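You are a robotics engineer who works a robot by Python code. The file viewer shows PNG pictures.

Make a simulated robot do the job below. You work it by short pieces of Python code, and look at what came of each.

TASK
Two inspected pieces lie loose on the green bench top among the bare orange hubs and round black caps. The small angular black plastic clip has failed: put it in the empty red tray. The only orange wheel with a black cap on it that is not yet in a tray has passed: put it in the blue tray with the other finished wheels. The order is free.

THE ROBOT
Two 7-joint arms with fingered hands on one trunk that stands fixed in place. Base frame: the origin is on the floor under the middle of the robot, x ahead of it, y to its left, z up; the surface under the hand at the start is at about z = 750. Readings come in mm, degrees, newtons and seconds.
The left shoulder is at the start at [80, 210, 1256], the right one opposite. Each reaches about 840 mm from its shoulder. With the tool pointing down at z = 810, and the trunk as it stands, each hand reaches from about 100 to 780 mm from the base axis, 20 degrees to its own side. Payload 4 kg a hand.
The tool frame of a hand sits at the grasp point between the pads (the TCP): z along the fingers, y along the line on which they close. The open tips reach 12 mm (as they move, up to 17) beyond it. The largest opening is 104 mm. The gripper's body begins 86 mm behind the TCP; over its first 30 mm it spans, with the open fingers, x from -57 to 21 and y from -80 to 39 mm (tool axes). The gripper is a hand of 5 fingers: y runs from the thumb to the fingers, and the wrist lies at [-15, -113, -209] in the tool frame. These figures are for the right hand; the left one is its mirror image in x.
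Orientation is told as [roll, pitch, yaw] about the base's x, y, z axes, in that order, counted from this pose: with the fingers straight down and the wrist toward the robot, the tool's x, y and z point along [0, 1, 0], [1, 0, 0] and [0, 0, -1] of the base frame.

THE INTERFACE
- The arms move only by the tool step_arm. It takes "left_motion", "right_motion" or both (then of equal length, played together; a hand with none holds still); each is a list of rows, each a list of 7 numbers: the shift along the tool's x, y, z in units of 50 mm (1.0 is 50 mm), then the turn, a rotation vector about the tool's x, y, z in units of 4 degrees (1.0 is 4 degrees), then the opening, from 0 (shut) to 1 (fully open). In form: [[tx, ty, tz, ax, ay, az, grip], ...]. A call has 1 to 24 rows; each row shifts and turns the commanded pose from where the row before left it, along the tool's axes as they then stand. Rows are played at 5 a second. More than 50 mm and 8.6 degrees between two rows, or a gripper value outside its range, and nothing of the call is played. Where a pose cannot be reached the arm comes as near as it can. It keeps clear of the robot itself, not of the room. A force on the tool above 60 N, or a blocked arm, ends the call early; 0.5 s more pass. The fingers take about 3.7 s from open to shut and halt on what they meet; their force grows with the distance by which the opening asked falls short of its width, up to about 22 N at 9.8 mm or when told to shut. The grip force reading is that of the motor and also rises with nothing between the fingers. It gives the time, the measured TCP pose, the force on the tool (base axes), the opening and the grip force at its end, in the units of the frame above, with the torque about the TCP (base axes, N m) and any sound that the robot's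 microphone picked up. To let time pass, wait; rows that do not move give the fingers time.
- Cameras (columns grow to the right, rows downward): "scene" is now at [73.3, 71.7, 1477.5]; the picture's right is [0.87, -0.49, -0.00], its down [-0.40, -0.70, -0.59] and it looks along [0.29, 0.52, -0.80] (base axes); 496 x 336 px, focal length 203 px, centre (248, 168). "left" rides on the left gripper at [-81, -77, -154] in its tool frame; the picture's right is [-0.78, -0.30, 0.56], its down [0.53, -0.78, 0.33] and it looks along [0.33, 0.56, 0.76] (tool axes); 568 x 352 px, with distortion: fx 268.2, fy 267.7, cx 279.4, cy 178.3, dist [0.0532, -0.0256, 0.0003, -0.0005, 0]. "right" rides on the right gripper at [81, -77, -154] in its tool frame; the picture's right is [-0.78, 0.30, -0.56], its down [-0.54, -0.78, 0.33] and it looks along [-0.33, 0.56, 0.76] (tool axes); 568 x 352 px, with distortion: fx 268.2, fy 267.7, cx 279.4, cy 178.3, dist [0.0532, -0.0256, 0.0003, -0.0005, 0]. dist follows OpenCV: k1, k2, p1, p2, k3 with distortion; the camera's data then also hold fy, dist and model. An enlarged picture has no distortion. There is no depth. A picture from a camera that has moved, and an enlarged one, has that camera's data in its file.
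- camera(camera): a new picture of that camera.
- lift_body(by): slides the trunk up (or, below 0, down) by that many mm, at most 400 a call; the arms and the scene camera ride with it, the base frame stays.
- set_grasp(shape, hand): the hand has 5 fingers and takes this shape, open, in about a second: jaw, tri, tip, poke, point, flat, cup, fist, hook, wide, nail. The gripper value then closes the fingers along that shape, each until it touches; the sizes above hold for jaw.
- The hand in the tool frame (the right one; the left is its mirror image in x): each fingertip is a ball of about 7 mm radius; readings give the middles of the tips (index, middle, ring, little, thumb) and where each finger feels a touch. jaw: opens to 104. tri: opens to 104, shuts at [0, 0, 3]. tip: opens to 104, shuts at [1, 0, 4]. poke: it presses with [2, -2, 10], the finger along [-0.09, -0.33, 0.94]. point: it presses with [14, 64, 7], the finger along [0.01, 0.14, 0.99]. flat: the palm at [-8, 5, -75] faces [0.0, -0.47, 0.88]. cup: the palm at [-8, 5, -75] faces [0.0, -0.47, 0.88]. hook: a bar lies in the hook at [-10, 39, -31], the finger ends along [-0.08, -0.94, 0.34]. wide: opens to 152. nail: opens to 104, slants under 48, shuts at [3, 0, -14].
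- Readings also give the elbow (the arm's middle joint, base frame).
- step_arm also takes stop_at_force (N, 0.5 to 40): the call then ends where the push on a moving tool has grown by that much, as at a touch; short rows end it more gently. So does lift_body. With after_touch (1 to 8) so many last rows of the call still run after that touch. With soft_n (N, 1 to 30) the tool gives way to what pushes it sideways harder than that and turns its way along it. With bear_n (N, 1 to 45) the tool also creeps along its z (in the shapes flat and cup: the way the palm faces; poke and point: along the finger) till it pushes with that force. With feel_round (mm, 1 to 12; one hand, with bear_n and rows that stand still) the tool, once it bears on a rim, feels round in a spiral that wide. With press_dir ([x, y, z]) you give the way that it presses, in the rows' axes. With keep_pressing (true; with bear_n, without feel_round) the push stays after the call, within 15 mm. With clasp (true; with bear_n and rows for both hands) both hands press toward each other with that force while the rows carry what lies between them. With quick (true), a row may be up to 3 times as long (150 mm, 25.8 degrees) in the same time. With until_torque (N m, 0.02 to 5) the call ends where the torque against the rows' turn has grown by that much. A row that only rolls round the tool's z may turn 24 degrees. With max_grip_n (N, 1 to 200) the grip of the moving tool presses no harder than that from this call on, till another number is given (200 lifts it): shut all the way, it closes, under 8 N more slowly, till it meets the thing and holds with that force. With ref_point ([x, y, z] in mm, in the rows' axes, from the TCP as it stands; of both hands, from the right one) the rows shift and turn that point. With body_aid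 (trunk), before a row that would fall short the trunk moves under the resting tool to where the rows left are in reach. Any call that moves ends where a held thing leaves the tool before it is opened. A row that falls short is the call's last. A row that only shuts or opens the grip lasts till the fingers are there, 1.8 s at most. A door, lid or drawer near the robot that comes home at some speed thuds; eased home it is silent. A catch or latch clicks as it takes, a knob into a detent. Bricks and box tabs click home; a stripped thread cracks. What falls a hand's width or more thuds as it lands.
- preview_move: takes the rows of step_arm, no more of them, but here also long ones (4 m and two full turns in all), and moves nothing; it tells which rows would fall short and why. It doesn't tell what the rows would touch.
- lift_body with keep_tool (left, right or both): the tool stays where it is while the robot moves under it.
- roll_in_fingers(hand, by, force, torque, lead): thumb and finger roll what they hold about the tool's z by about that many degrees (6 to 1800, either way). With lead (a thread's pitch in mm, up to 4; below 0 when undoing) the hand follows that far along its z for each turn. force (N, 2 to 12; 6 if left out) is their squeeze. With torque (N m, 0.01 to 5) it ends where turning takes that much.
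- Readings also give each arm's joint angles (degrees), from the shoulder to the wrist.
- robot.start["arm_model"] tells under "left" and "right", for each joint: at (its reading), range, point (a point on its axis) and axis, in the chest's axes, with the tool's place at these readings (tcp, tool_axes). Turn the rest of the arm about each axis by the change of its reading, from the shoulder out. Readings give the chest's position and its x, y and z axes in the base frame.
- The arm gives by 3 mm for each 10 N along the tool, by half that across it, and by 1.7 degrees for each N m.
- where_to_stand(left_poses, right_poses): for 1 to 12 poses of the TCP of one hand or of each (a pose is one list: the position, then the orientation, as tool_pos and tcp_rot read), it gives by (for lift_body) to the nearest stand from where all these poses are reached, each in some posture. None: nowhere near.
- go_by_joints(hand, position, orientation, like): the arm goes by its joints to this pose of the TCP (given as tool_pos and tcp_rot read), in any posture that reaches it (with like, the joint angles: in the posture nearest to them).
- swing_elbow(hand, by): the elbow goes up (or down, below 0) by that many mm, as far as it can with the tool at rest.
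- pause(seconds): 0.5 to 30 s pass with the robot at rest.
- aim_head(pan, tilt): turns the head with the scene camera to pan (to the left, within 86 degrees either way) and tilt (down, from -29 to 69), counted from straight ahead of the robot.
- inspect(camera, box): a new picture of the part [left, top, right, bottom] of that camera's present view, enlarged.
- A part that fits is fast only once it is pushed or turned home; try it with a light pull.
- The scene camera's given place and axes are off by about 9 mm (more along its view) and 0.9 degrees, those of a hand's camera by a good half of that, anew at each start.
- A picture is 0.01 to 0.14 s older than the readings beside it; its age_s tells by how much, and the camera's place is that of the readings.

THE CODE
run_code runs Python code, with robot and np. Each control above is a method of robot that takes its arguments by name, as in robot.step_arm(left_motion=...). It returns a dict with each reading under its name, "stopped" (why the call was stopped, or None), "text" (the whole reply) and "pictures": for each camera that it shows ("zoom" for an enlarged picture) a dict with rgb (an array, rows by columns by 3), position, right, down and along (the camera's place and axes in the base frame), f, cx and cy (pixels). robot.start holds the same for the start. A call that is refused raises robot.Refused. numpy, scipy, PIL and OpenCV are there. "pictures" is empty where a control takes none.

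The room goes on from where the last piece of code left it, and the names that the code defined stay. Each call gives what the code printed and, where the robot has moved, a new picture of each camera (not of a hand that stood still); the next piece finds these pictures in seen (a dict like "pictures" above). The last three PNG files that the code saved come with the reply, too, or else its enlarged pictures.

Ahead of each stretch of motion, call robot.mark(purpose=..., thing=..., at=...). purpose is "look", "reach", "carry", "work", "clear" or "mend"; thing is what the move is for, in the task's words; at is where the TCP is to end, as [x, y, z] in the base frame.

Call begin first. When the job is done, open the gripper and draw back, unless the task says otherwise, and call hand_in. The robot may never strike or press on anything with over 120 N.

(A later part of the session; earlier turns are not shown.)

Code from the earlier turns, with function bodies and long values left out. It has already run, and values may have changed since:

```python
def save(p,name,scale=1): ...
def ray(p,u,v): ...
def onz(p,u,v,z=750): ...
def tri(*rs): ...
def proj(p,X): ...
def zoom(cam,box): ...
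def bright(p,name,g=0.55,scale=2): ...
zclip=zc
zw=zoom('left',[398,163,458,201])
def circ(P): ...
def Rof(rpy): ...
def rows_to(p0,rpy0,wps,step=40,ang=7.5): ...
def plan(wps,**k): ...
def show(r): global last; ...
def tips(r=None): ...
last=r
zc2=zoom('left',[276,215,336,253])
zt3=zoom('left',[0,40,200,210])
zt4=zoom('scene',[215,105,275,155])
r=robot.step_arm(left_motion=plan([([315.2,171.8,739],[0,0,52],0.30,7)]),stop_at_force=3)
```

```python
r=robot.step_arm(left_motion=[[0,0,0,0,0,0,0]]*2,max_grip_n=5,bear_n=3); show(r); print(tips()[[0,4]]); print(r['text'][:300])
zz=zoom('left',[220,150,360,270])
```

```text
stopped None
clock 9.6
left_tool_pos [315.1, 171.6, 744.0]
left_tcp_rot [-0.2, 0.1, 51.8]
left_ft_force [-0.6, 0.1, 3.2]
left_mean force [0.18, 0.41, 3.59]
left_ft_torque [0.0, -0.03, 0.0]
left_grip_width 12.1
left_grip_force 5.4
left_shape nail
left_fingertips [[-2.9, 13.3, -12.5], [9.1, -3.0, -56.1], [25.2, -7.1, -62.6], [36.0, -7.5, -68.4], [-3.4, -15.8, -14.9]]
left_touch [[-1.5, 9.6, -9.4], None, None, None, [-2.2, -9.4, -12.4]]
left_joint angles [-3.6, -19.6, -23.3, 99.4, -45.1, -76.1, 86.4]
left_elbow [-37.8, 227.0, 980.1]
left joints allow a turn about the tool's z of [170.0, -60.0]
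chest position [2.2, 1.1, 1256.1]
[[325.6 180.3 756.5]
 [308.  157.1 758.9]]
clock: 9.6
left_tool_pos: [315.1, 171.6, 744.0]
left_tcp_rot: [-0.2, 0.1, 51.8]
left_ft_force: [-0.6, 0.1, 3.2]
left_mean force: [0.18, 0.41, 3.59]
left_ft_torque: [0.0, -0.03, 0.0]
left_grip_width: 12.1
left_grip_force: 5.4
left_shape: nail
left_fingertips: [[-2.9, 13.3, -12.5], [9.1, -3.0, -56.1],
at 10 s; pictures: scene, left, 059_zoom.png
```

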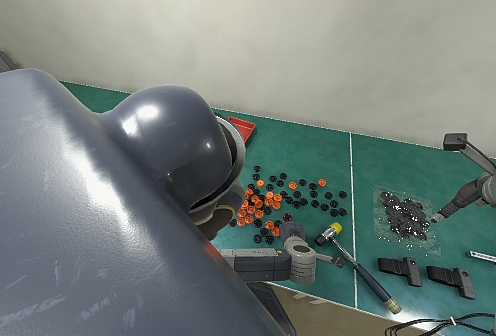

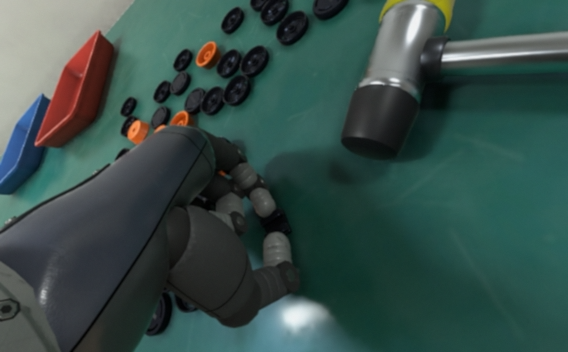

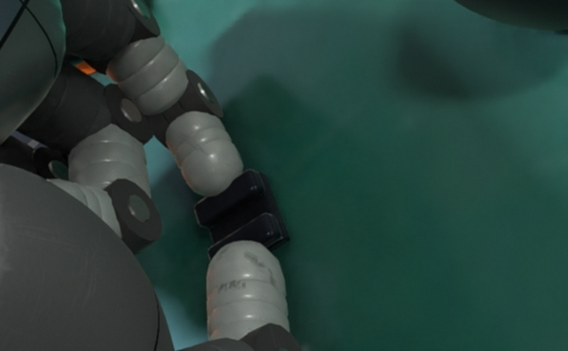

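```python
robot.mark(purpose='carry',thing='small angular black plastic clip',at=[340,680,752])
r=robot.step_arm(left_motion=plan([([315.1,171.6,768],[0,0,52],0,3),([315.1,174,800],[0,0,52],0,2)])); show(r); print(tips()[[0,4]])
zz=zoom('left',[230,170,330,260]); bright(zz,'a.png')
for tgt,o in (([335,675,750],[0,0,52]),([335,675,750],[0,-12,52]),([335,675,750],[0,-20,52]),([335,675,750],[0,0,62])):
    print(tgt,o,robot.preview_move(left_motion=plan([([318,300,850],[0,0,52],0),([330,640,850],o,0),(tgt,o,0)],step=45))['text'])
print(robot.where_to_stand(left_poses=[[345,247,745,0,0,45],[345,247,850,0,0,45],[340,685,750,0,0,52],[200,840,765,0,0,65],[200,840,840,0,0,65]])['text'])
for o in ([0,0,50],[0,0,65],[0,0,80],[0,-15,65],[0,-25,65]):
    print(o,robot.where_to_stand(left_poses=[[195,830,760]+o])['text'])
```

```text
stopped None
clock 11.0
left_tool_pos [314.9, 175.1, 799.0]
left_tcp_rot [0.0, -0.2, 51.9]
left_ft_force [0.0, -0.2, 0.0]
left_ft_torque [-0.01, 0.01, -0.02]
left_grip_width 11.1
left_grip_force 5.7
left_shape nail
left_fingertips [[-2.9, 13.3, -12.5], [9.0, -3.7, -56.3], [25.2, -5.0, -63.8], [36.5, -5.1, -68.8], [-3.0, -15.3, -15.1]]
left_touch [[-1.8, 7.8, -10.9], None, None, None, [-2.8, -10.7, -11.7]]
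left_joint angles [-3.7, -19.7, -24.7, 109.9, -44.7, -84.6, 80.0]
left_elbow [-34.3, 226.9, 980.9]
left joints allow a turn about the tool's z of [170.0, -40.0]
chest position [2.4, 1.2, 1256.1]
[[325.4 183.7 811.5]
 [307.8 161.2 814. ]]
[335, 675, 750] [0, 0, 52] every row is in reach
left fingertips at the last pose, as now bent (base frame): [[344.0, 682.0, 762.0], [325.0, 677.0, 806.0], [311.0, 685.0, 813.0], [301.0, 692.0, 818.0], [327.0, 660.0, 764.0]]
[335, 675, 750] [0, -12, 52] every row is in reach
left fingertips at the last pose, as now bent (base frame): [[342.0, 680.0, 764.0], [318.0, 668.0, 804.0], [303.0, 675.0, 811.0], [292.0, 681.0, 815.0], [325.0, 658.0, 761.0]]
[335, 675, 750] [0, -20, 52] every row is in reach
left fingertips at the last pose, as now bent (base frame): [[341.0, 678.0, 766.0], [313.0, 662.0, 802.0], [298.0, 668.0, 808.0], [287.0, 674.0, 812.0], [324.0, 657.0, 758.0]]
[335, 675, 750] [0, 0, 62] every row is in reach
left fingertips at the last pose, as now bent (base frame): [[343.0, 684.0, 762.0], [325.0, 676.0, 806.0], [310.0, 682.0, 813.0], [299.0, 686.0, 818.0], [330.0, 660.0, 764.0]]
by: -100.0
[0, 0, 50] by: -300.0
[0, 0, 65] by: -300.0
[0, 0, 80] by: -300.0
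[0, -15, 65] by: -300.0
[0, -25, 65] by: -200.0
at 11 s; pictures: scene, left, a.png
```

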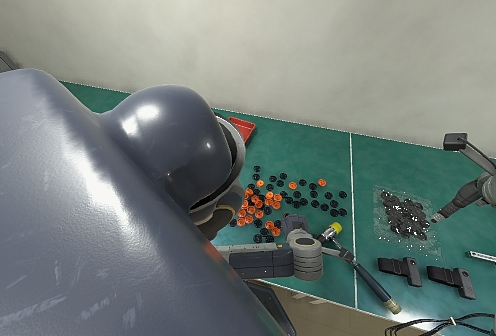

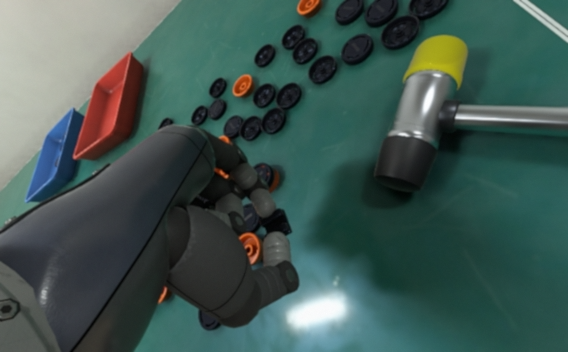

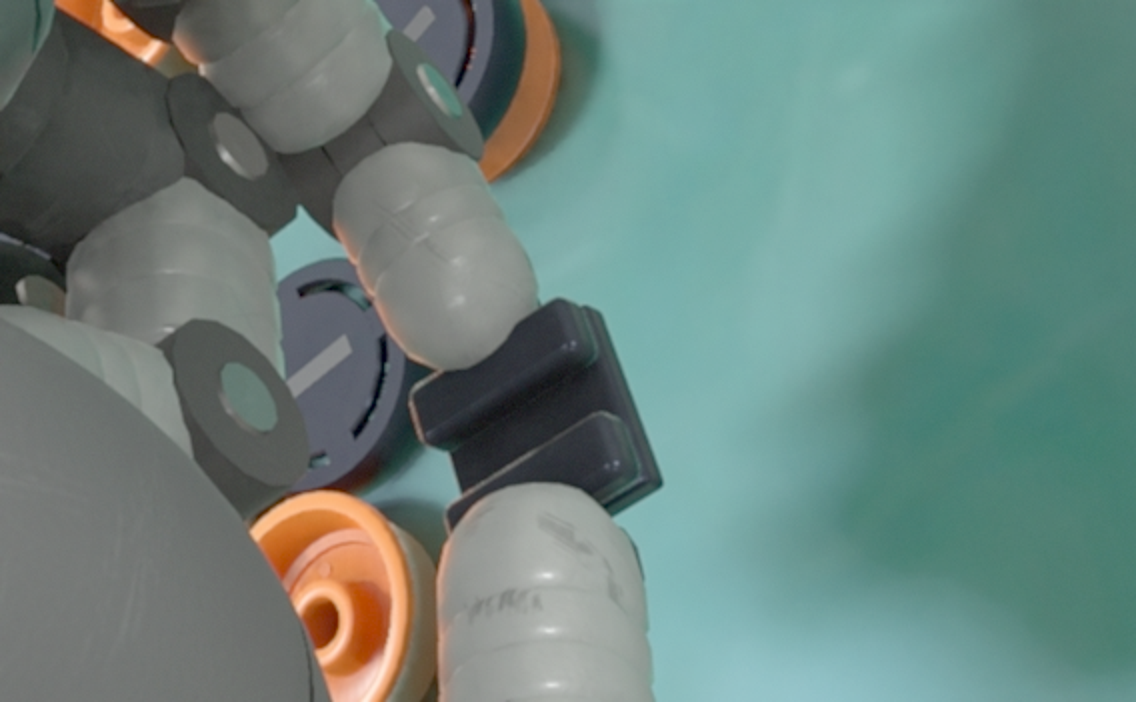

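```python
rows=plan([([316,195,820],[0,0,52],0,1),([319,260,842],[0,0,52],0,2),([335,620,842],[0,0,52],0,9),([338,665,834],[0,0,52],0,2),([339,678,820],[0,0,52],0,1)],step=45)
print(len(rows),robot.preview_move(left_motion=rows)['text'])
r=robot.step_arm(left_motion=rows); show(r)
```

```text
15 every row is in reach
left fingertips at the last pose, as now bent (base frame): [[349.0, 685.0, 832.0], [329.0, 680.0, 876.0], [316.0, 688.0, 883.0], [306.0, 695.0, 888.0], [331.0, 663.0, 834.0]]
stopped None
clock 14.6
left_tool_pos [336.8, 677.4, 817.7]
left_tcp_rot [0.2, 0.3, 52.3]
left_ft_force [0.1, -0.7, 0.8]
left_ft_torque [0.04, -0.02, -0.02]
left_grip_width 11.2
left_grip_force 4.7
left_shape nail
left_fingertips [[-3.6, 12.7, -12.6], [9.0, -3.7, -56.3], [25.2, -5.0, -63.8], [36.5, -5.1, -68.8], [-3.4, -16.5, -14.4]]
left_touch [[-0.8, 7.4, -9.7], None, None, None, [-3.2, -9.7, -11.6]]
left_joint angles [43.0, 32.7, 38.5, 66.4, -2.3, -59.9, -29.9]
left_elbow [198.4, 303.7, 993.9]
left joints allow a turn about the tool's z of [70.0, -110.0]
chest position [3.5, 1.1, 1255.0]
at 15 s; pictures: scene, left
```

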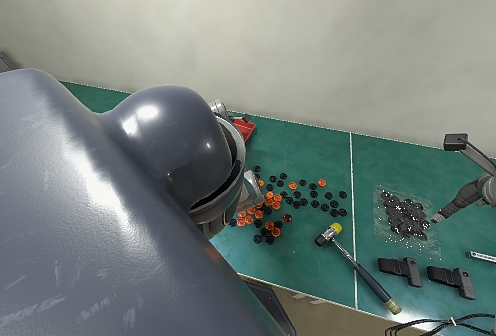

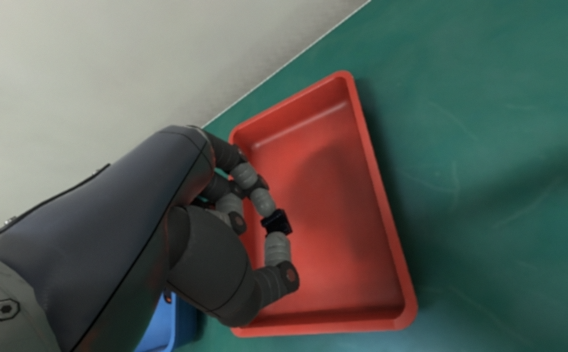

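```python
P2=dict(seen)
for a,b in [((568,43),(350,70)),((422,178),(231,129)),((326,486),(234,336)),((490,372),(414,325))]:
    print(tri(ray(zt3,a[0]/2,a[1]/2),ray(P2['left'],*b)))
zb2=zoom('left',[120,275,240,352]); bright(zb2,'a.png',g=.7)
print(robot.preview_move(left_motion=plan([([340,680,742],[0,0,52],0)]))['text'])
```

```text
(array([479.5, 700.3, 788.5]), [np.float64(3.111771615426898), np.float64(3.11177161542701)])
(array([398.7, 818.6, 786.6]), [np.float64(4.788205325013614), np.float64(4.788205325013557)])
(array([237.1, 696.9, 784. ]), [np.float64(2.43324659026475), np.float64(2.4332465902646447)])
(array([320.2, 587.7, 782. ]), [np.float64(2.381378090627289), np.float64(2.38137809062741)])
every row is in reach
left fingertips at the last pose, as now bent (base frame): [[353.0, 687.0, 756.0], [332.0, 683.0, 800.0], [319.0, 691.0, 807.0], [309.0, 698.0, 812.0], [334.0, 665.0, 757.0]]
at 15 s; pictures: scene, a.png
```

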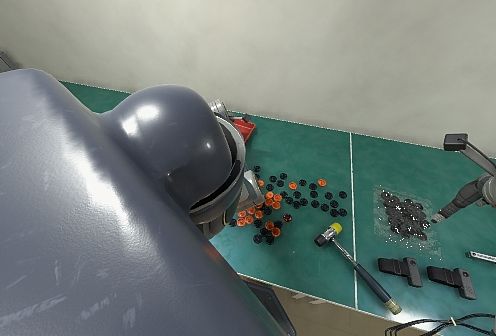

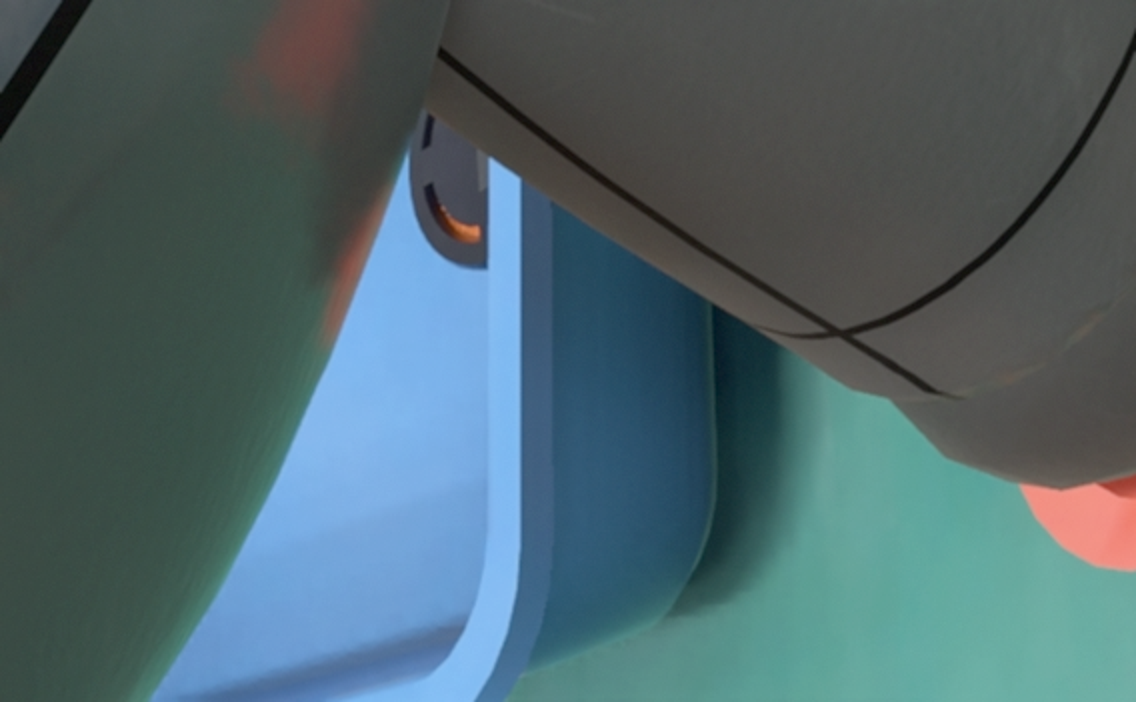

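```python
r=robot.step_arm(left_motion=plan([([340,678,775],[0,0,52],0,2),([340,678,760],[0,0,52],0,2)])); show(r)
p=np.array(last['left_tool_pos'])
r=robot.step_arm(left_motion=plan([([p[0],p[1],741],last['left_tcp_rot'],0,8)]),stop_at_force=2); show(r); print(tips()[[0,4]])
zz=zoom('left',[220,160,350,270])
```

```text
stopped None
clock 16.4
left_tool_pos [342.2, 677.4, 760.2]
left_tcp_rot [0.3, -0.1, 51.8]
left_ft_force [-0.4, -0.2, -0.1]
left_ft_torque [-0.01, 0.01, 0.01]
left_grip_width 11.2
left_grip_force 5.1
left_shape nail
left_fingertips [[-4.1, 12.0, -13.9], [9.0, -3.7, -56.3], [25.2, -5.0, -63.8], [36.5, -5.1, -68.8], [-3.4, -16.5, -14.4]]
left_touch [[-1.4, 6.9, -10.1], None, None, None, [-2.3, -9.8, -12.9]]
left_joint angles [44.7, 31.7, 38.5, 56.0, -0.1, -49.0, -32.6]
left_elbow [191.7, 302.3, 993.8]
left joints allow a turn about the tool's z of [60.0, -90.0]
chest position [3.6, 1.3, 1255.0]
stopped stopped in row 8 (left hand): the force on the tool changed by as much as was asked; the commanded pose now lies on the row's line, as far along as the tool got
clock 18.5
left_tool_pos [341.6, 677.5, 748.2]
left_tcp_rot [0.3, -0.1, 51.8]
left_ft_force [0.0, 0.3, 0.5]
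left_ft_torque [0.01, 0.02, 0.0]
left_grip_width 11.8
left_grip_force 5.5
left_shape nail
left_fingertips [[-4.5, 13.5, -13.3], [9.0, -3.7, -56.3], [25.2, -5.0, -63.8], [36.5, -5.1, -68.8], [-3.5, -16.5, -15.3]]
left_touch [[-2.2, 6.1, -10.8], None, None, None, [-3.6, -9.8, -13.3]]
left_joint angles [45.5, 31.9, 38.4, 53.2, 0.3, -46.6, -33.5]
left_elbow [190.3, 305.3, 993.1]
left joints allow a turn about the tool's z of [60.0, -90.0]
chest position [3.6, 1.3, 1255.0]
[[353.5 685.3 761.5]
 [334.2 662.3 763.5]]
at 18 s; pictures: scene, left, 082_zoom.png
```

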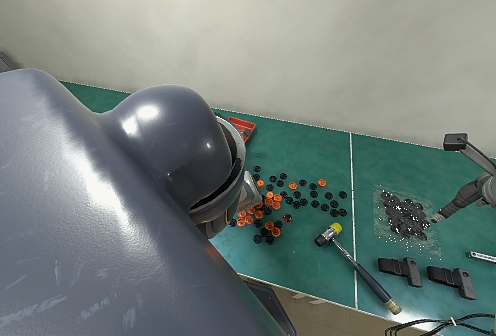

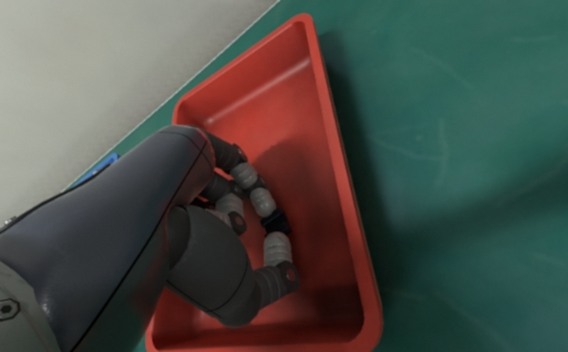

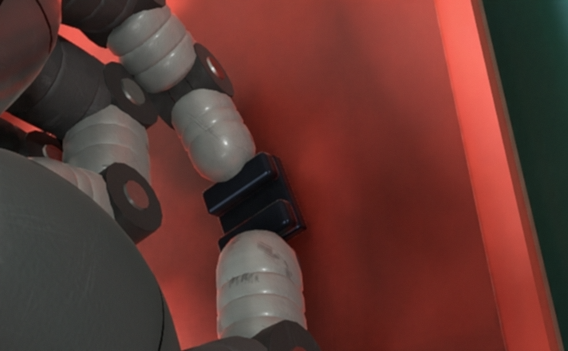

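```python
robot.mark(purpose='clear',thing='small angular black plastic clip',at=[340,668,825])
r=robot.step_arm(left_motion=[[0,0,0,0,0,0,0.27]]+plan([([341.6,677.5,768],[0,0,52],0.30,2),([340,668,825],[0,0,52],0.40,2)])); show(r)
P3=r['pictures']
u=proj(P3['left'],[344,674,758]); zz=zoom('left',[u[0]-70,u[1]-45,u[0]+70,u[1]+45])
rows=plan([([341,630,838],[0,0,53],0.41,1),([343,300,838],[0,0,64],0.41,8),([343,258,820],[0,0,65],0.41,2),([343,248,790],[0,0,65],0.41,2)],step=45)
print(robot.preview_move(left_motion=rows)['text'])
```

```text
stopped None
clock 20.8
left_tool_pos [339.4, 667.7, 822.8]
left_tcp_rot [-0.4, 0.1, 51.9]
left_ft_force [0.1, 0.3, 0.3]
left_ft_torque [0.03, 0.03, 0.0]
left_grip_width 41.6
left_grip_force 0.0
left_shape nail
left_fingertips [[-0.5, 27.8, -14.2], [8.8, -3.0, -47.0], [25.4, -7.3, -54.8], [36.5, -7.6, -61.9], [-0.2, -29.1, -13.9]]
left_joint angles [42.0, 31.2, 37.6, 69.5, -1.2, -61.7, -28.7]
left_elbow [194.4, 295.7, 991.0]
left joints allow a turn about the tool's z of [80.0, -110.0]
chest position [3.6, 1.1, 1255.0]
Traceback (most recent call last):
  File "code16", line 4, in <module>
    u=proj(P3['left'],[344,674,758]); zz=zoom('left',[u[0]-70,u[1]-45,u[0]+70,u[1]+45])
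           ~~^^^^^^^^
KeyError: 'left'
at 21 s; pictures: scene, left
```

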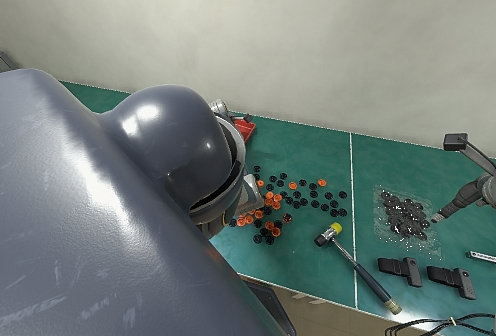

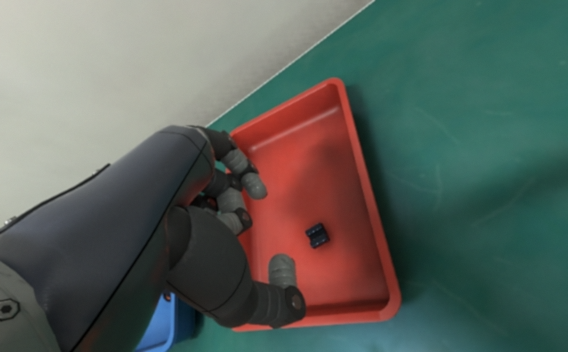

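```python
rows=plan([([341,630,838],[0,0,53],0.40,1),([343,300,838],[0,0,64],0.40,8),([344,258,820],[0,0,65],0.40,2),([344,248,790],[0,0,65],0.40,2)],step=45)
pv=robot.preview_move(left_motion=rows)['text']; print(pv)
assert 'every row' in pv
robot.mark(purpose='reach',thing='orange wheel with a black cap',at=[344,247,745])
r=robot.step_arm(left_motion=rows); show(r)
P4=robot.camera(camera='left')['pictures']['left']
u=proj(P4,[344.6,247,760]); zw2=zoom('left',[u[0]-60,u[1]-38,u[0]+60,u[1]+38]); bright(zw2,'a.png')
```

```text
every row is in reach
left fingertips at the last pose, as now bent (base frame): [[358.0, 274.0, 804.0], [335.0, 249.0, 837.0], [320.0, 253.0, 845.0], [309.0, 256.0, 852.0], [334.0, 222.0, 804.0]]
stopped None
clock 24.5
left_tool_pos [346.7, 248.7, 790.9]
left_tcp_rot [-0.1, -0.2, 65.4]
left_ft_force [-0.8, -0.1, -0.1]
left_ft_torque [0.0, 0.02, -0.01]
left_grip_width 41.6
left_grip_force 0.1
left_shape nail
left_fingertips [[-0.5, 27.8, -14.2], [8.8, -3.0, -47.0], [25.4, -7.3, -54.8], [36.5, -7.6, -61.9], [-0.2, -29.1, -13.9]]
left_joint angles [-7.4, -13.3, -7.0, 105.5, -38.2, -85.4, 80.4]
left_elbow [-6.6, 225.3, 968.4]
left joints allow a turn about the tool's z of [180.0, -40.0]
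chest position [2.9, 1.2, 1255.1]
at 25 s; pictures: scene, left, a.png
```

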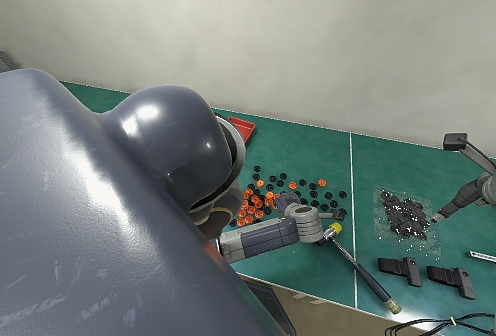

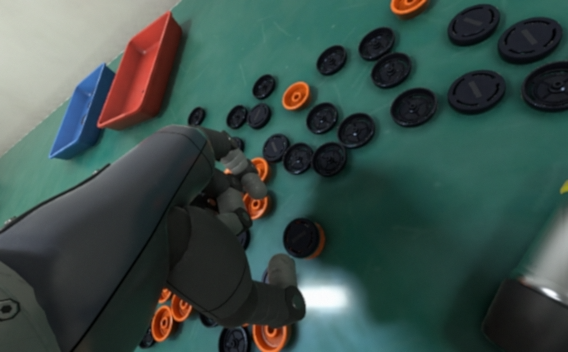

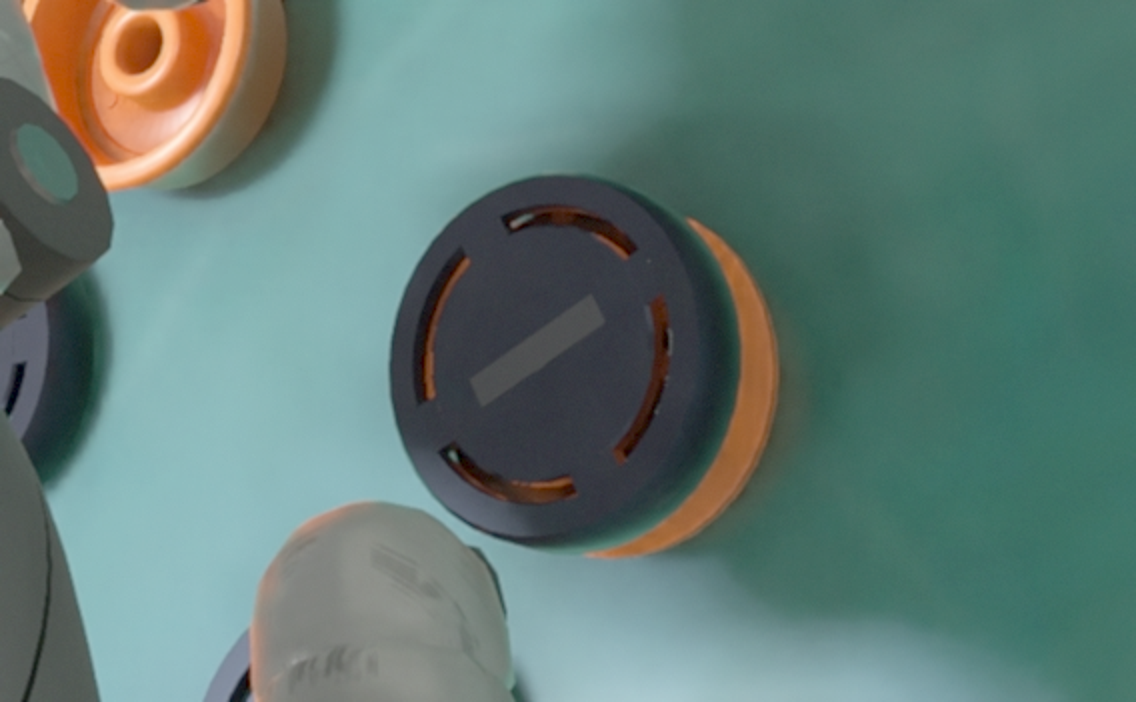

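```python
W,e=tri(ray(zw,533/2,316/2),ray(zw2,538/2,350/2)); print(W,e)
for z in (750,752): print(circ(np.array([onz(zw2,u/2,v/2,z) for u,v in [(692,219),(750,275),(779,370),(760,460),(700,528),(610,558)]])))
zt5=zoom('left',[30,0,230,170]); bright(zt5,'a.png',g=.8)
```

```text
[344.  246.9 765.3] [np.float64(0.39328201174071087), np.float64(0.3932820117408166)]
(array([343.5, 247.2]), np.float64(15.19361910030076))
(array([343.9, 246.1]), np.float64(15.03842380817034))
at 25 s; pictures: a.png
```

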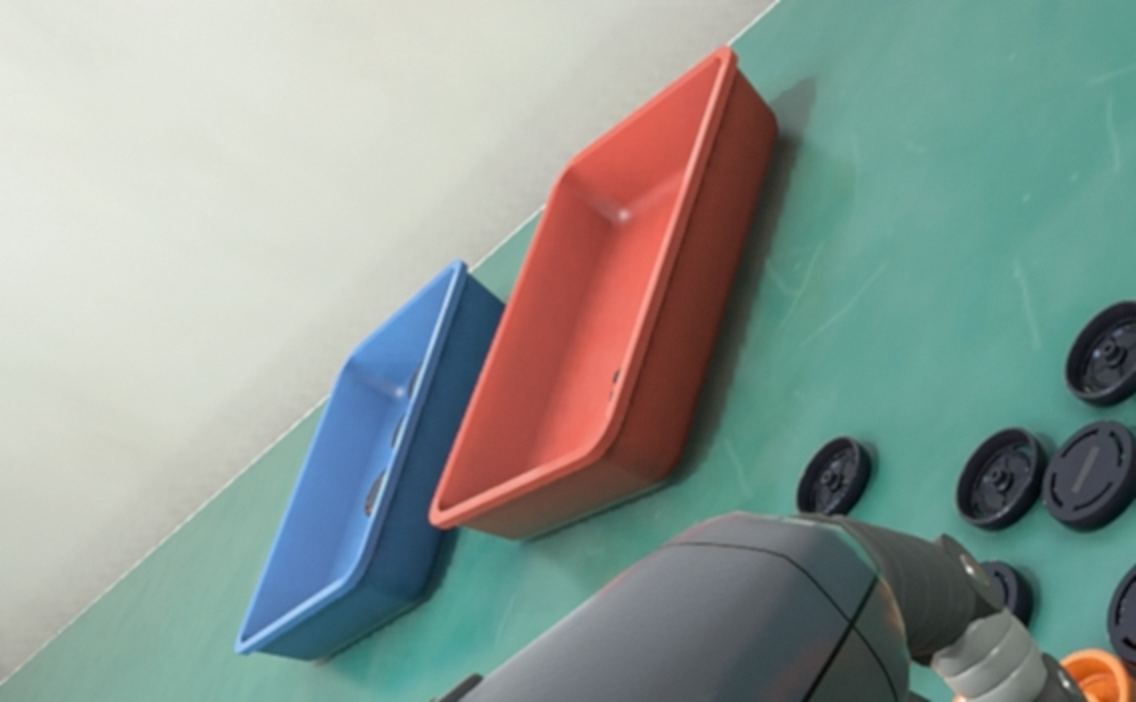

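```python
r=robot.step_arm(left_motion=plan([([343,248.2,768],[0,0,65],0.40,2)])); show(r); print(tips()[[0,4]])
r=robot.step_arm(left_motion=plan([([342.6,248.2,744.5],[0,0,65],0.40,5)]),stop_at_force=3); show(r); print(tips()[[0,4]])
zz=zoom('left',[200,150,360,290])
```

```text
stopped None
clock 25.3
left_tool_pos [343.0, 248.7, 768.6]
left_tcp_rot [0.0, -0.1, 64.9]
left_ft_force [-0.4, -0.1, 0.3]
left_ft_torque [0.0, -0.01, 0.0]
left_grip_width 41.6
left_grip_force 0.0
left_shape nail
left_fingertips [[-0.5, 27.8, -14.2], [8.8, -3.0, -47.0], [25.4, -7.3, -54.8], [36.5, -7.6, -61.9], [-0.2, -29.1, -13.9]]
left_joint angles [-7.3, -14.5, -6.9, 102.0, -38.6, -81.3, 82.7]
left_elbow [-13.0, 224.4, 968.6]
left joints allow a turn about the tool's z of [180.0, -50.0]
chest position [2.8, 1.2, 1255.1]
[[355.2 273.6 782.8]
 [330.8 222.2 782.4]]
stopped None
clock 26.7
left_tool_pos [341.4, 248.1, 743.6]
left_tcp_rot [-0.1, -0.1, 64.9]
left_ft_force [-0.1, 0.5, -0.6]
left_ft_torque [0.06, 0.01, 0.01]
left_grip_width 41.6
left_grip_force 0.0
left_shape nail
left_fingertips [[-0.5, 27.8, -14.2], [8.8, -3.0, -47.0], [25.4, -7.3, -54.8], [36.5, -7.6, -61.9], [-0.2, -29.1, -13.9]]
left_joint angles [-7.3, -14.5, -7.0, 97.4, -39.2, -77.8, 85.7]
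left_elbow [-13.0, 224.4, 968.6]
left joints allow a turn about the tool's z of [170.0, -70.0]
chest position [2.9, 1.2, 1255.1]
[[353.6 273.1 757.8]
 [329.2 221.7 757.4]]
at 27 s; pictures: scene, left, 094_zoom.png
```

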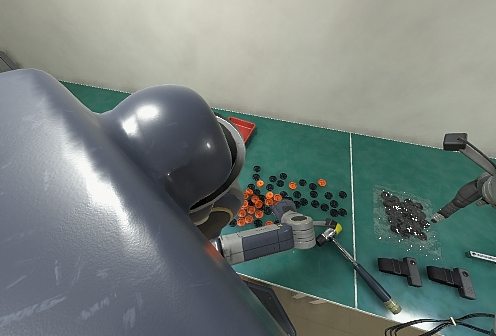

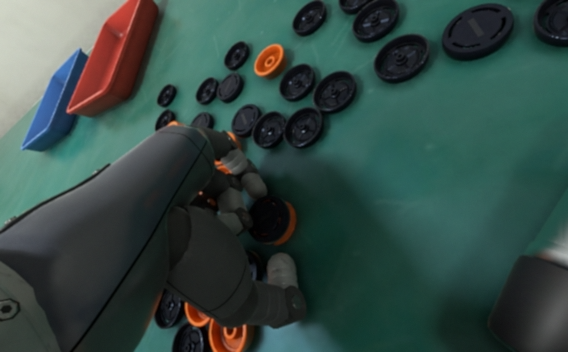

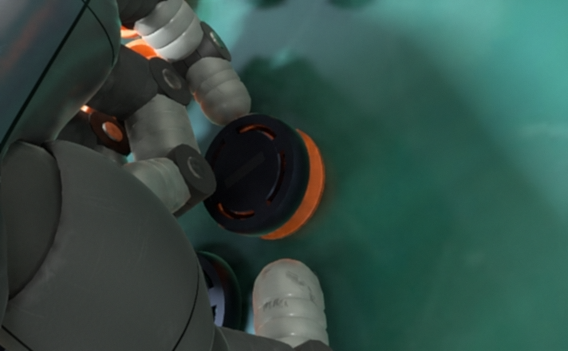

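```python
Wn=onz(zz,245,169,765.3); Rt=Rof(last['left_tcp_rot']); t=Rt.T@(Wn-np.array(last['left_tool_pos'])); print(Wn,t)
dx=float(np.clip(t[0]+2.1,-2,2))
r=robot.step_arm(left_motion=[[dx/50,0,-0.01,0,0,0,0],[0,0,0,0,0,0,0],[0,0,0,0,0,0,0],[0,0,0,0,0,0,0],[0,0,0,0,0,0,0],[0,0,0,0,0,0,0]],max_grip_n=6); show(r); print(tips()[[0,4]])
zz=zoom('left',[200,150,360,290])
```

```text
[345.6 246.5 765.3] [ -4.5   0.4 -21.7]
stopped None
clock 28.4
left_tool_pos [343.6, 246.4, 745.3]
left_tcp_rot [-0.1, -0.1, 64.9]
left_ft_force [-0.2, -0.8, 0.4]
left_mean force [0.1, 0.02, 0.09]
left_ft_torque [0.04, 0.0, 0.01]
left_grip_width 24.7
left_grip_force 5.7
left_shape nail
left_fingertips [[-1.4, 19.6, -12.5], [9.4, -3.0, -53.8], [23.9, -7.4, -60.6], [36.3, -7.9, -66.7], [-1.8, -22.5, -14.3]]
left_touch [[-3.2, 15.5, -13.3], None, None, None, [-2.3, -16.2, -15.2]]
left_joint angles [-7.4, -14.3, -7.1, 97.4, -39.1, -78.0, 85.7]
left_elbow [-10.3, 225.3, 969.2]
left joints allow a turn about the tool's z of [170.0, -70.0]
chest position [2.8, 1.1, 1255.1]
[[353.2 263.5 757.8]
 [335.7 225.2 759.6]]
at 28 s; pictures: scene, left, 097_zoom.png
```

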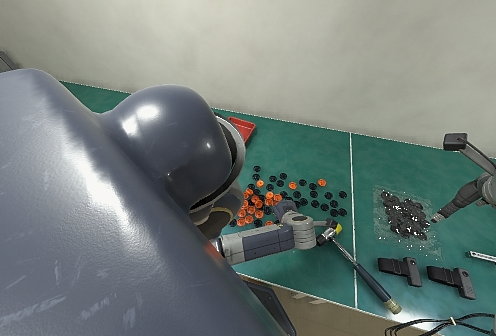

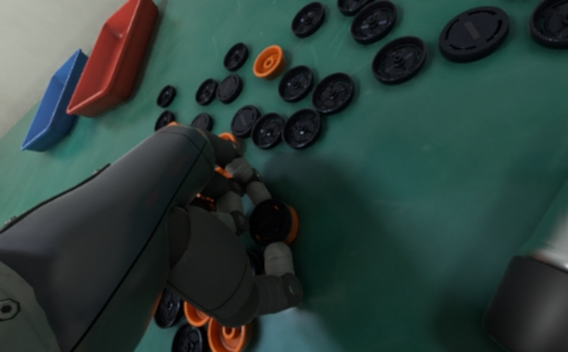

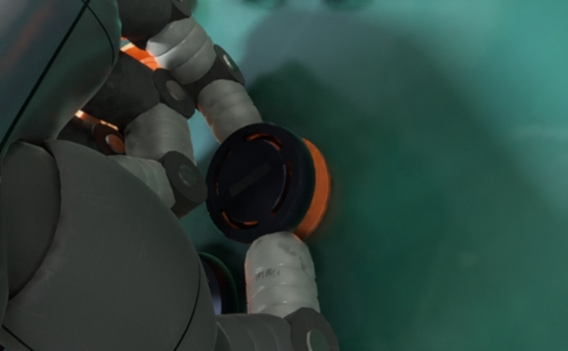

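```python
robot.mark(purpose='carry',thing='orange wheel with a black cap',at=[180,830,750])
r=robot.step_arm(left_motion=plan([([343.6,246.4,769],[0,0,65],0,3),([343,250,802],[0,0,65],0,2)])); show(r)
zz=zoom('left',[200,150,360,290])
B=np.array([onz(zt5,u/2,v/2,785) for u,v in [(462,258),(345,362),(235,653),(353,583)]]); print(B,B.mean(0))
print('red',np.array([onz(zt5,u/2,v/2,785) for u,v in [(731,43),(563,168),(428,528),(608,450)]]))
print('wheels',[onz(zt5,u/2,v/2,768) for u,v in [(376,492),(398,430),(413,382)]],onz(zb2,480/2,175/2,768), 'corner',onz(zb2,515/2,690/2,785))
for z in (900,930):
    rows=plan([([335,290,850],[0,0,65],0,2),([190,780,z],[0,0,65],0,11),([180,820,z],[0,0,65],0,2)],step=48)
    print(robot.preview_move(left_motion=rows)['text'])
for z in (840,860,880):
    print(z,robot.preview_move(left_motion=plan([([335,290,850],[0,0,65],0),([180,820,930],[0,0,65],0),([180,830,z],[0,0,65],0)],step=48))['text'])
```

```text
stopped None
clock 29.8
left_tool_pos [342.7, 251.7, 800.8]
left_tcp_rot [0.0, 0.4, 65.0]
left_ft_force [-0.7, -0.8, -0.3]
left_ft_torque [0.0, 0.01, 0.0]
left_grip_width 24.4
left_grip_force 5.9
left_shape nail
left_fingertips [[-1.4, 19.6, -12.5], [8.6, -2.2, -59.2], [25.0, -5.2, -65.3], [36.7, -5.8, -69.6], [-2.0, -20.8, -15.3]]
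left_touch [[-3.3, 15.1, -13.4], None, None, None, [-3.2, -16.4, -15.4]]
left_joint angles [-6.7, -13.8, -6.8, 108.1, -37.4, -86.4, 77.9]
left_elbow [-9.8, 224.8, 966.9]
left joints allow a turn about the tool's z of [180.0, -40.0]
chest position [2.9, 1.2, 1255.1]
[[326.6 889.  785. ]
 [228.7 983.4 785. ]
 [ 89.9 841.9 785. ]
 [183.7 741.  785. ]] [207.3 863.8 785. ]
red [[480.6 712.5 785. ]
 [396.7 821.7 785. ]
 [234.6 696.  785. ]
 [320.6 579.5 785. ]]
wheels [array([197.3, 856.4, 768. ]), array([227.1, 885.1, 768. ]), array([250.2, 911.8, 768. ])] [209.6 807.4 768. ] corner [190.  747.8 785. ]
every row is in reach
left fingertips at the last pose, as now bent (base frame): [[190.0, 835.0, 915.0], [171.0, 821.0, 961.0], [156.0, 825.0, 967.0], [144.0, 829.0, 972.0], [173.0, 799.0, 917.0]]
every row is in reach
left fingertips at the last pose, as now bent (base frame): [[190.0, 835.0, 946.0], [172.0, 820.0, 992.0], [156.0, 824.0, 998.0], [144.0, 829.0, 1003.0], [173.0, 799.0, 948.0]]
840 every row is in reach
left fingertips at the last pose, as now bent (base frame): [[190.0, 846.0, 856.0], [172.0, 831.0, 902.0], [156.0, 835.0, 908.0], [144.0, 839.0, 913.0], [173.0, 809.0, 858.0]]
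860 every row is in reach
left fingertips at the last pose, as now bent (base frame): [[190.0, 846.0, 876.0], [172.0, 831.0, 922.0], [156.0, 835.0, 928.0], [145.0, 839.0, 933.0], [173.0, 809.0, 878.0]]
880 every row is in reach
left fingertips at the last pose, as now bent (base frame): [[190.0, 845.0, 896.0], [172.0, 831.0, 942.0], [156.0, 835.0, 948.0], [145.0, 839.0, 953.0], [173.0, 809.0, 898.0]]
at 30 s; pictures: scene, left, 100_zoom.png
```

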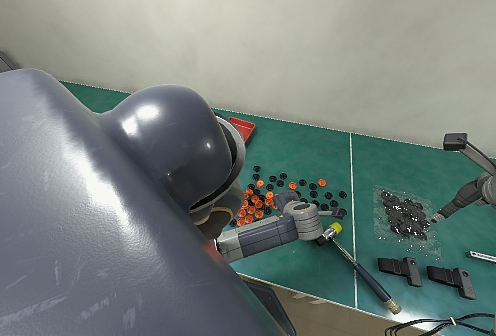

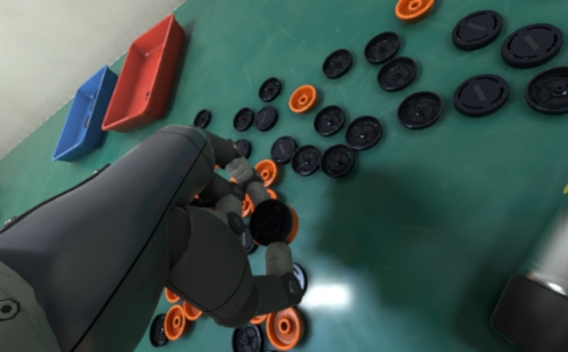

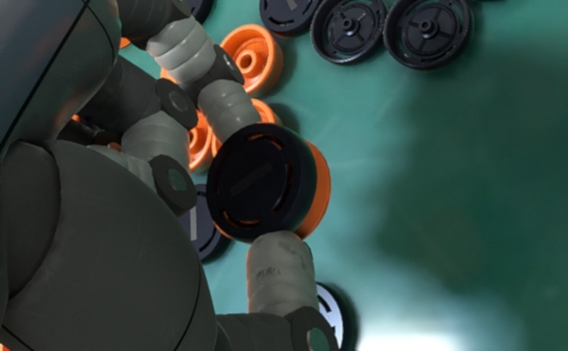

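```python
rows=plan([([340,268,825],[0,0,65],0,1),([330,305,848],[0,0,65],0,1),([188,765,900],[0,0,65],0,12),([179,797,900],[0,0,65],0,1),([175,812,900],[0,0,65],0,1)],step=48)
r=robot.step_arm(left_motion=rows); show(r)
zt6=zoom('left',[180,90,460,350]); bright(zt6,'a.png',g=.8)
```

```text
stopped None
clock 34.1
left_tool_pos [177.8, 810.2, 901.6]
left_tcp_rot [0.4, -0.2, 64.9]
left_ft_force [-0.3, 0.5, -0.6]
left_ft_torque [-0.01, -0.02, 0.03]
left_grip_width 24.6
left_grip_force 6.0
left_shape nail
left_fingertips [[-1.9, 19.3, -14.4], [8.6, -2.2, -59.2], [25.0, -5.2, -65.3], [36.7, -5.8, -69.6], [-1.9, -21.0, -14.9]]
left_touch [[-3.2, 14.8, -13.8], None, None, None, [-2.0, -15.8, -14.9]]
left_joint angles [67.7, 54.0, 43.9, 51.7, -11.4, -65.3, -40.1]
left_elbow [184.0, 421.4, 1069.4]
left joints allow a turn about the tool's z of [40.0, -90.0]
chest position [4.4, 3.4, 1256.1]
at 34 s; pictures: scene, left, a.png
```

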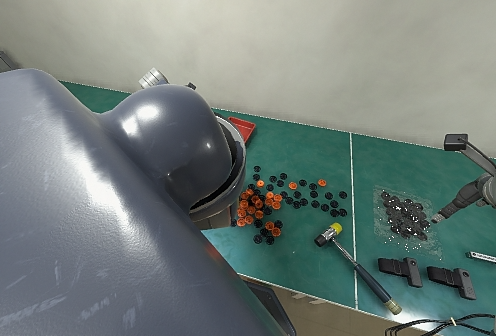

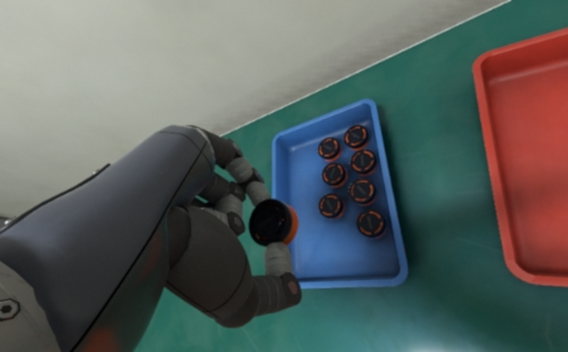

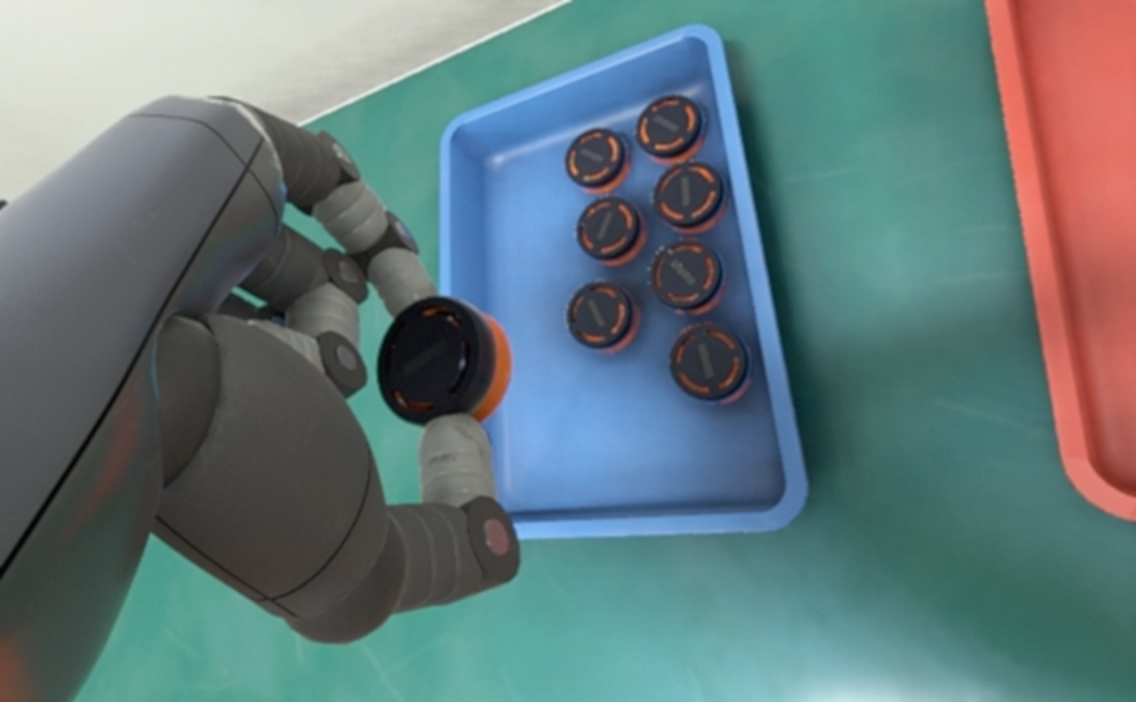

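```python
C=np.array([onz(zt6,u/2,v/2,785) for u,v in [(718,15),(440,125),(441,541),(815,530)]]); print(C)
for a,b in [((462,258),(712,26)),((345,362),(445,128)),((353,583),(798,518))]: print(tri(ray(zt5,a[0]/2,a[1]/2),ray(zt6,b[0]/2,b[1]/2)))
Ws=np.array([onz(zt6,u/2,v/2,768) for u,v in [(667,125),(593,156),(686,192),(605,226),(683,272),(598,315),(706,360)]]); print(Ws)
O=C[3,:2]; ea=(C[0,:2]-O); La=np.linalg.norm(ea); ea/=La; eb=(C[2,:2]-O); Lb=np.linalg.norm(eb); eb/=Lb
print(La,Lb,np.degrees(np.arctan2(ea[1],ea[0])),np.degrees(np.arctan2(eb[1],eb[0])))
print(np.c_[(Ws[:,:2]-O)@ea,(Ws[:,:2]-O)@eb])
p=np.array(last['left_tool_pos']); print((p[:2]-O)@ea,(p[:2]-O)@eb)
# outline of the thumb and index in the tool's plane x=0
Rt=Rof(last['left_tcp_rot'])
for uv in [(495,535),(510,580),(450,600),(385,615),(340,643),(290,625),(230,590),(415,240),(355,165),(270,115)]:
    o,d=ray(zt6,uv[0]/2,uv[1]/2); o=Rt.T@(o-p); d=Rt.T@d; print(uv,o+d*(-3-o[0])/d[0],o+d*(-10-o[0])/d[0])
```

```text
[[339.  891.1 785. ]
 [234.4 995.7 785. ]
 [ 88.6 850.4 785. ]
 [191.1 746.1 785. ]]
(array([329.4, 887.4, 786.9]), [np.float64(3.08884288530763), np.float64(3.0888428853076015)])
(array([231.1, 989.1, 785.1]), [np.float64(3.601393920957196), np.float64(3.6013939209571046)])
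(array([185.7, 750.8, 782.6]), [np.float64(4.9945028365179684), np.float64(4.994502836517903)])
[[291.  890.5 768. ]
 [262.5 914.1 768. ]
 [268.5 862.8 768. ]
 [237.5 885.9 768. ]
 [238.9 842.1 768. ]
 [203.3 862.3 768. ]
 [214.7 812.6 768. ]]
207.07877779585357 146.20958722036968 44.43536094356979 134.5292714554587
[[172.4  32.8]
 [168.6  69.7]
 [137.   28.9]
 [131.   67.1]
 [101.3  34.9]
 [ 90.   74.3]
 [ 63.4  30.8]]
35.34429258345322 55.00795850366547
(495, 535) [ -3.  -42.9 -16.7] [-10.  -46.  -29.2]
(510, 580) [ -3.  -51.8 -16.5] [-10.  -54.1 -29.1]
(450, 600) [ -3.  -54.6 -38.8] [-10.  -56.7 -49.4]
(385, 615) [ -3.  -56.1 -57. ] [-10.  -58.  -65.9]
(340, 643) [ -3.  -59.1 -68. ] [-10.  -60.8 -75.9]
(290, 625) [ -3.  -56.2 -76.8] [-10.  -58.1 -83.9]
(230, 590) [ -3.  -51.5 -86. ] [-10.  -53.9 -92.2]
(415, 240) [-3.  38.2 -8.4] [-10.   27.7 -21.8]
(355, 165) [ -3.   56.  -27.3] [-10.   43.9 -38.9]
(270, 115) [ -3.   55.1 -57.7] [-10.   43.  -66.6]
at 34 s; pictures: none, as the robot has not moved
```

```python
zh=zoom('left',[170,120,320,330]); bright(zh,'a.png',g=.55,scale=3); print(zh['rgb'].shape)
def inplane(pic,u,v,x,rr=None):
    rr=rr or last; Rt=Rof(rr['left_tcp_rot']); o,d=ray(pic,u,v); o=Rt.T@(o-np.array(rr['left_tool_pos'])); d=Rt.T@d; return o+d*(x-o[0])/d[0]
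for uv in [(345,360),(347,273)]: print(uv,inplane(zt6,uv[0]/2,uv[1]/2,2),inplane(zt6,uv[0]/2,uv[1]/2,4))
for uv in [(400,232),(342,155),(495,535)]: print(uv,inplane(zt6,uv[0]/2,uv[1]/2,-10),inplane(zt6,uv[0]/2,uv[1]/2,-12))
for t in tips(): print(proj(zh,t)*3)
```

```text
(351, 568, 3)
(345, 360) [  2.   -5.7 -45.1] [  4.   -3.9 -42.4]
(347, 273) [  2.   19.7 -36.5] [  4.   22.1 -33.6]
(400, 232) [-10.   27.6 -27.8] [-12.   24.6 -31.5]
(342, 155) [-10.   44.7 -43.3] [-12.   41.2 -46.5]
(495, 535) [-10.  -46.  -29.2] [-12.  -46.9 -32.8]
[943.8 391.6]
[667.8 490.7]
[520.9 578.2]
[414.9 627.9]
[1029.8  663.7]
at 34 s; pictures: a.png
```

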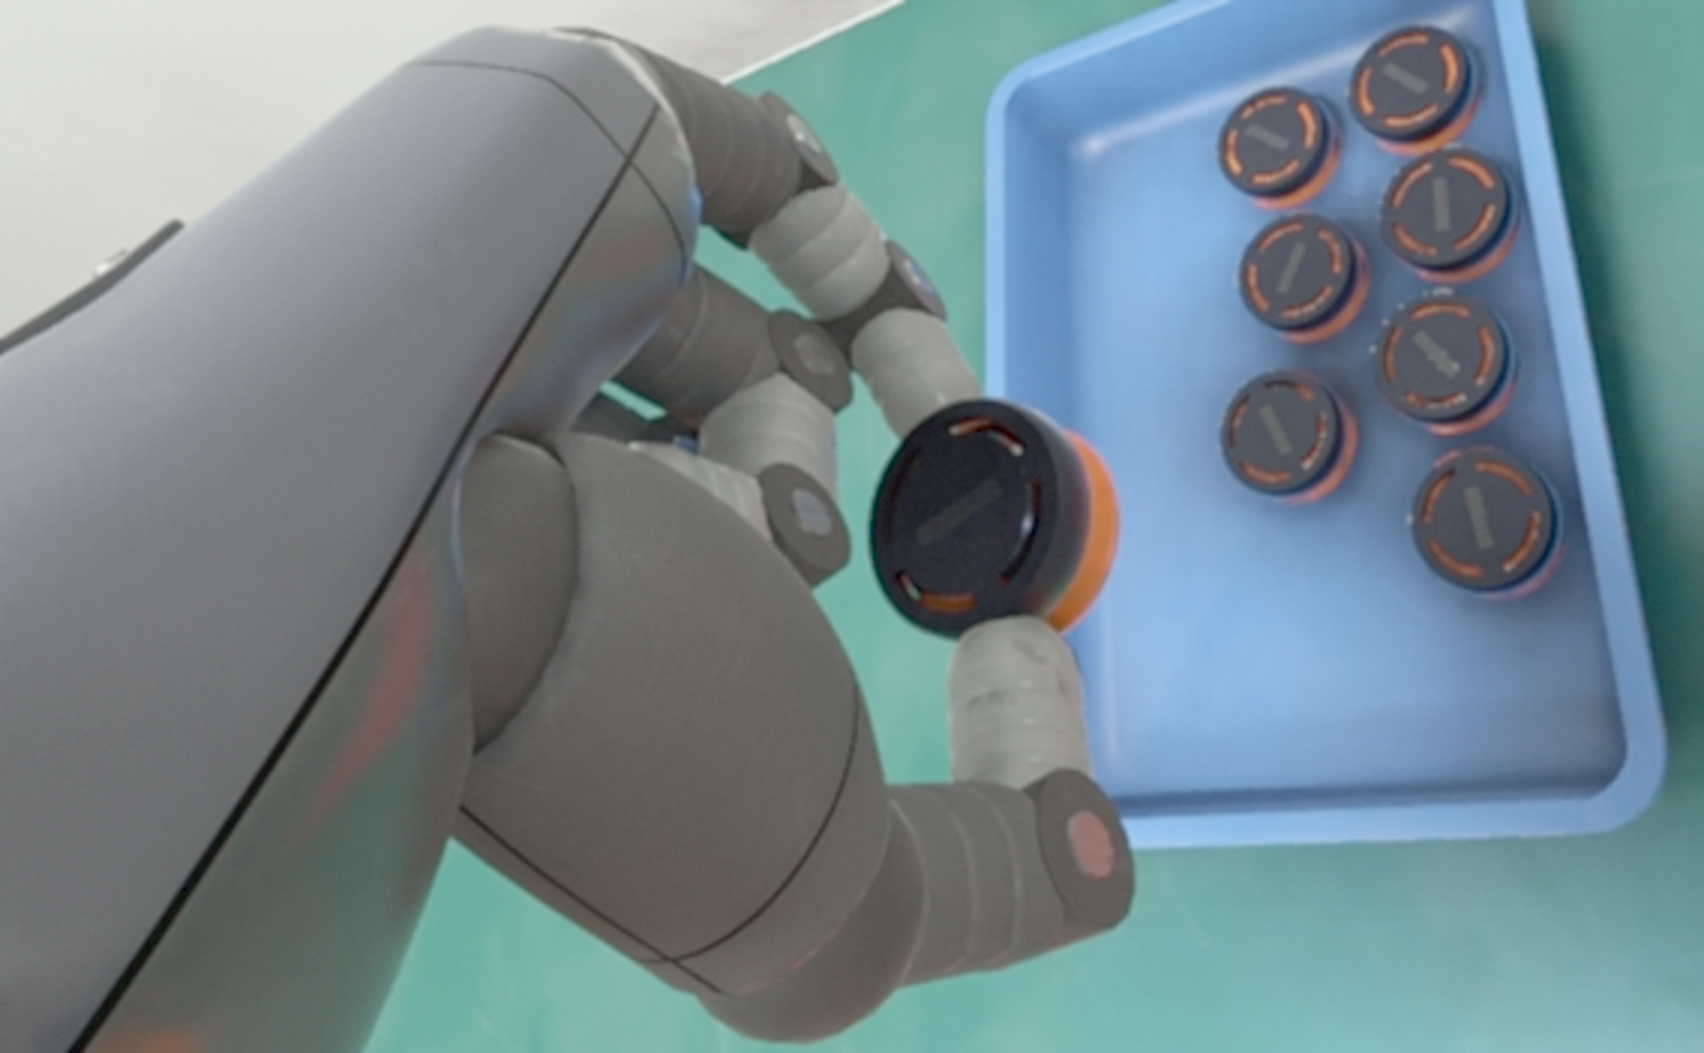

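```python
Wab=np.c_[(Ws[:,:2]-O)@ea,(Ws[:,:2]-O)@eb]
def clear(a,b,yaw):
    th=np.radians(yaw-44.5); y=np.array([np.cos(th),np.sin(th)]); x=np.array([-np.sin(th),np.cos(th)]); c=np.array([a,b]); m=[]
    for (px,py,rad,wall,wh) in [(-2,-1,15,15,1),(-2,25,7.5,12,1),(-3,33,8,9,1),(-3,48,8,7,0),(-2,-27,8,12,1),(-3,-50,9.5,8,1),(25,17,8,6,0),(25,-8,8,6,0),(9,20,8,7,0)]:
        q=c+px*x+py*y; m.append(min(q[0]-wall,q[1]-wall,146-wall-q[1],207-wall-q[0])-rad)
        if wh: m.append(np.linalg.norm(Wab-q,axis=1).min()-15-rad)
    return min(m)
for yaw in (45,55,65,75,85,95,105):
    best=max((clear(a,b,yaw),a,b) for a in range(30,110,2) for b in range(60,125,2)); print(yaw,best,O+best[1]*ea+best[2]*eb)
```

```text
45 (np.float64(2.8526008199233672), 72, 104) [169.6 870.7]
55 (np.float64(2.3206233775346163), 70, 102) [169.6 867.9]
65 (np.float64(2.629669787379129), 66, 100) [168.1 863.6]
75 (np.float64(3.628996743599977), 64, 98) [168.1 860.8]
85 (np.float64(5.374994293173145), 60, 96) [166.6 856.6]
95 (np.float64(7.003519626906453), 54, 88) [168.  846.7]
105 (np.float64(8.963778983425037), 50, 80) [170.7 838.2]
at 34 s; pictures: none, as the robot has not moved
```

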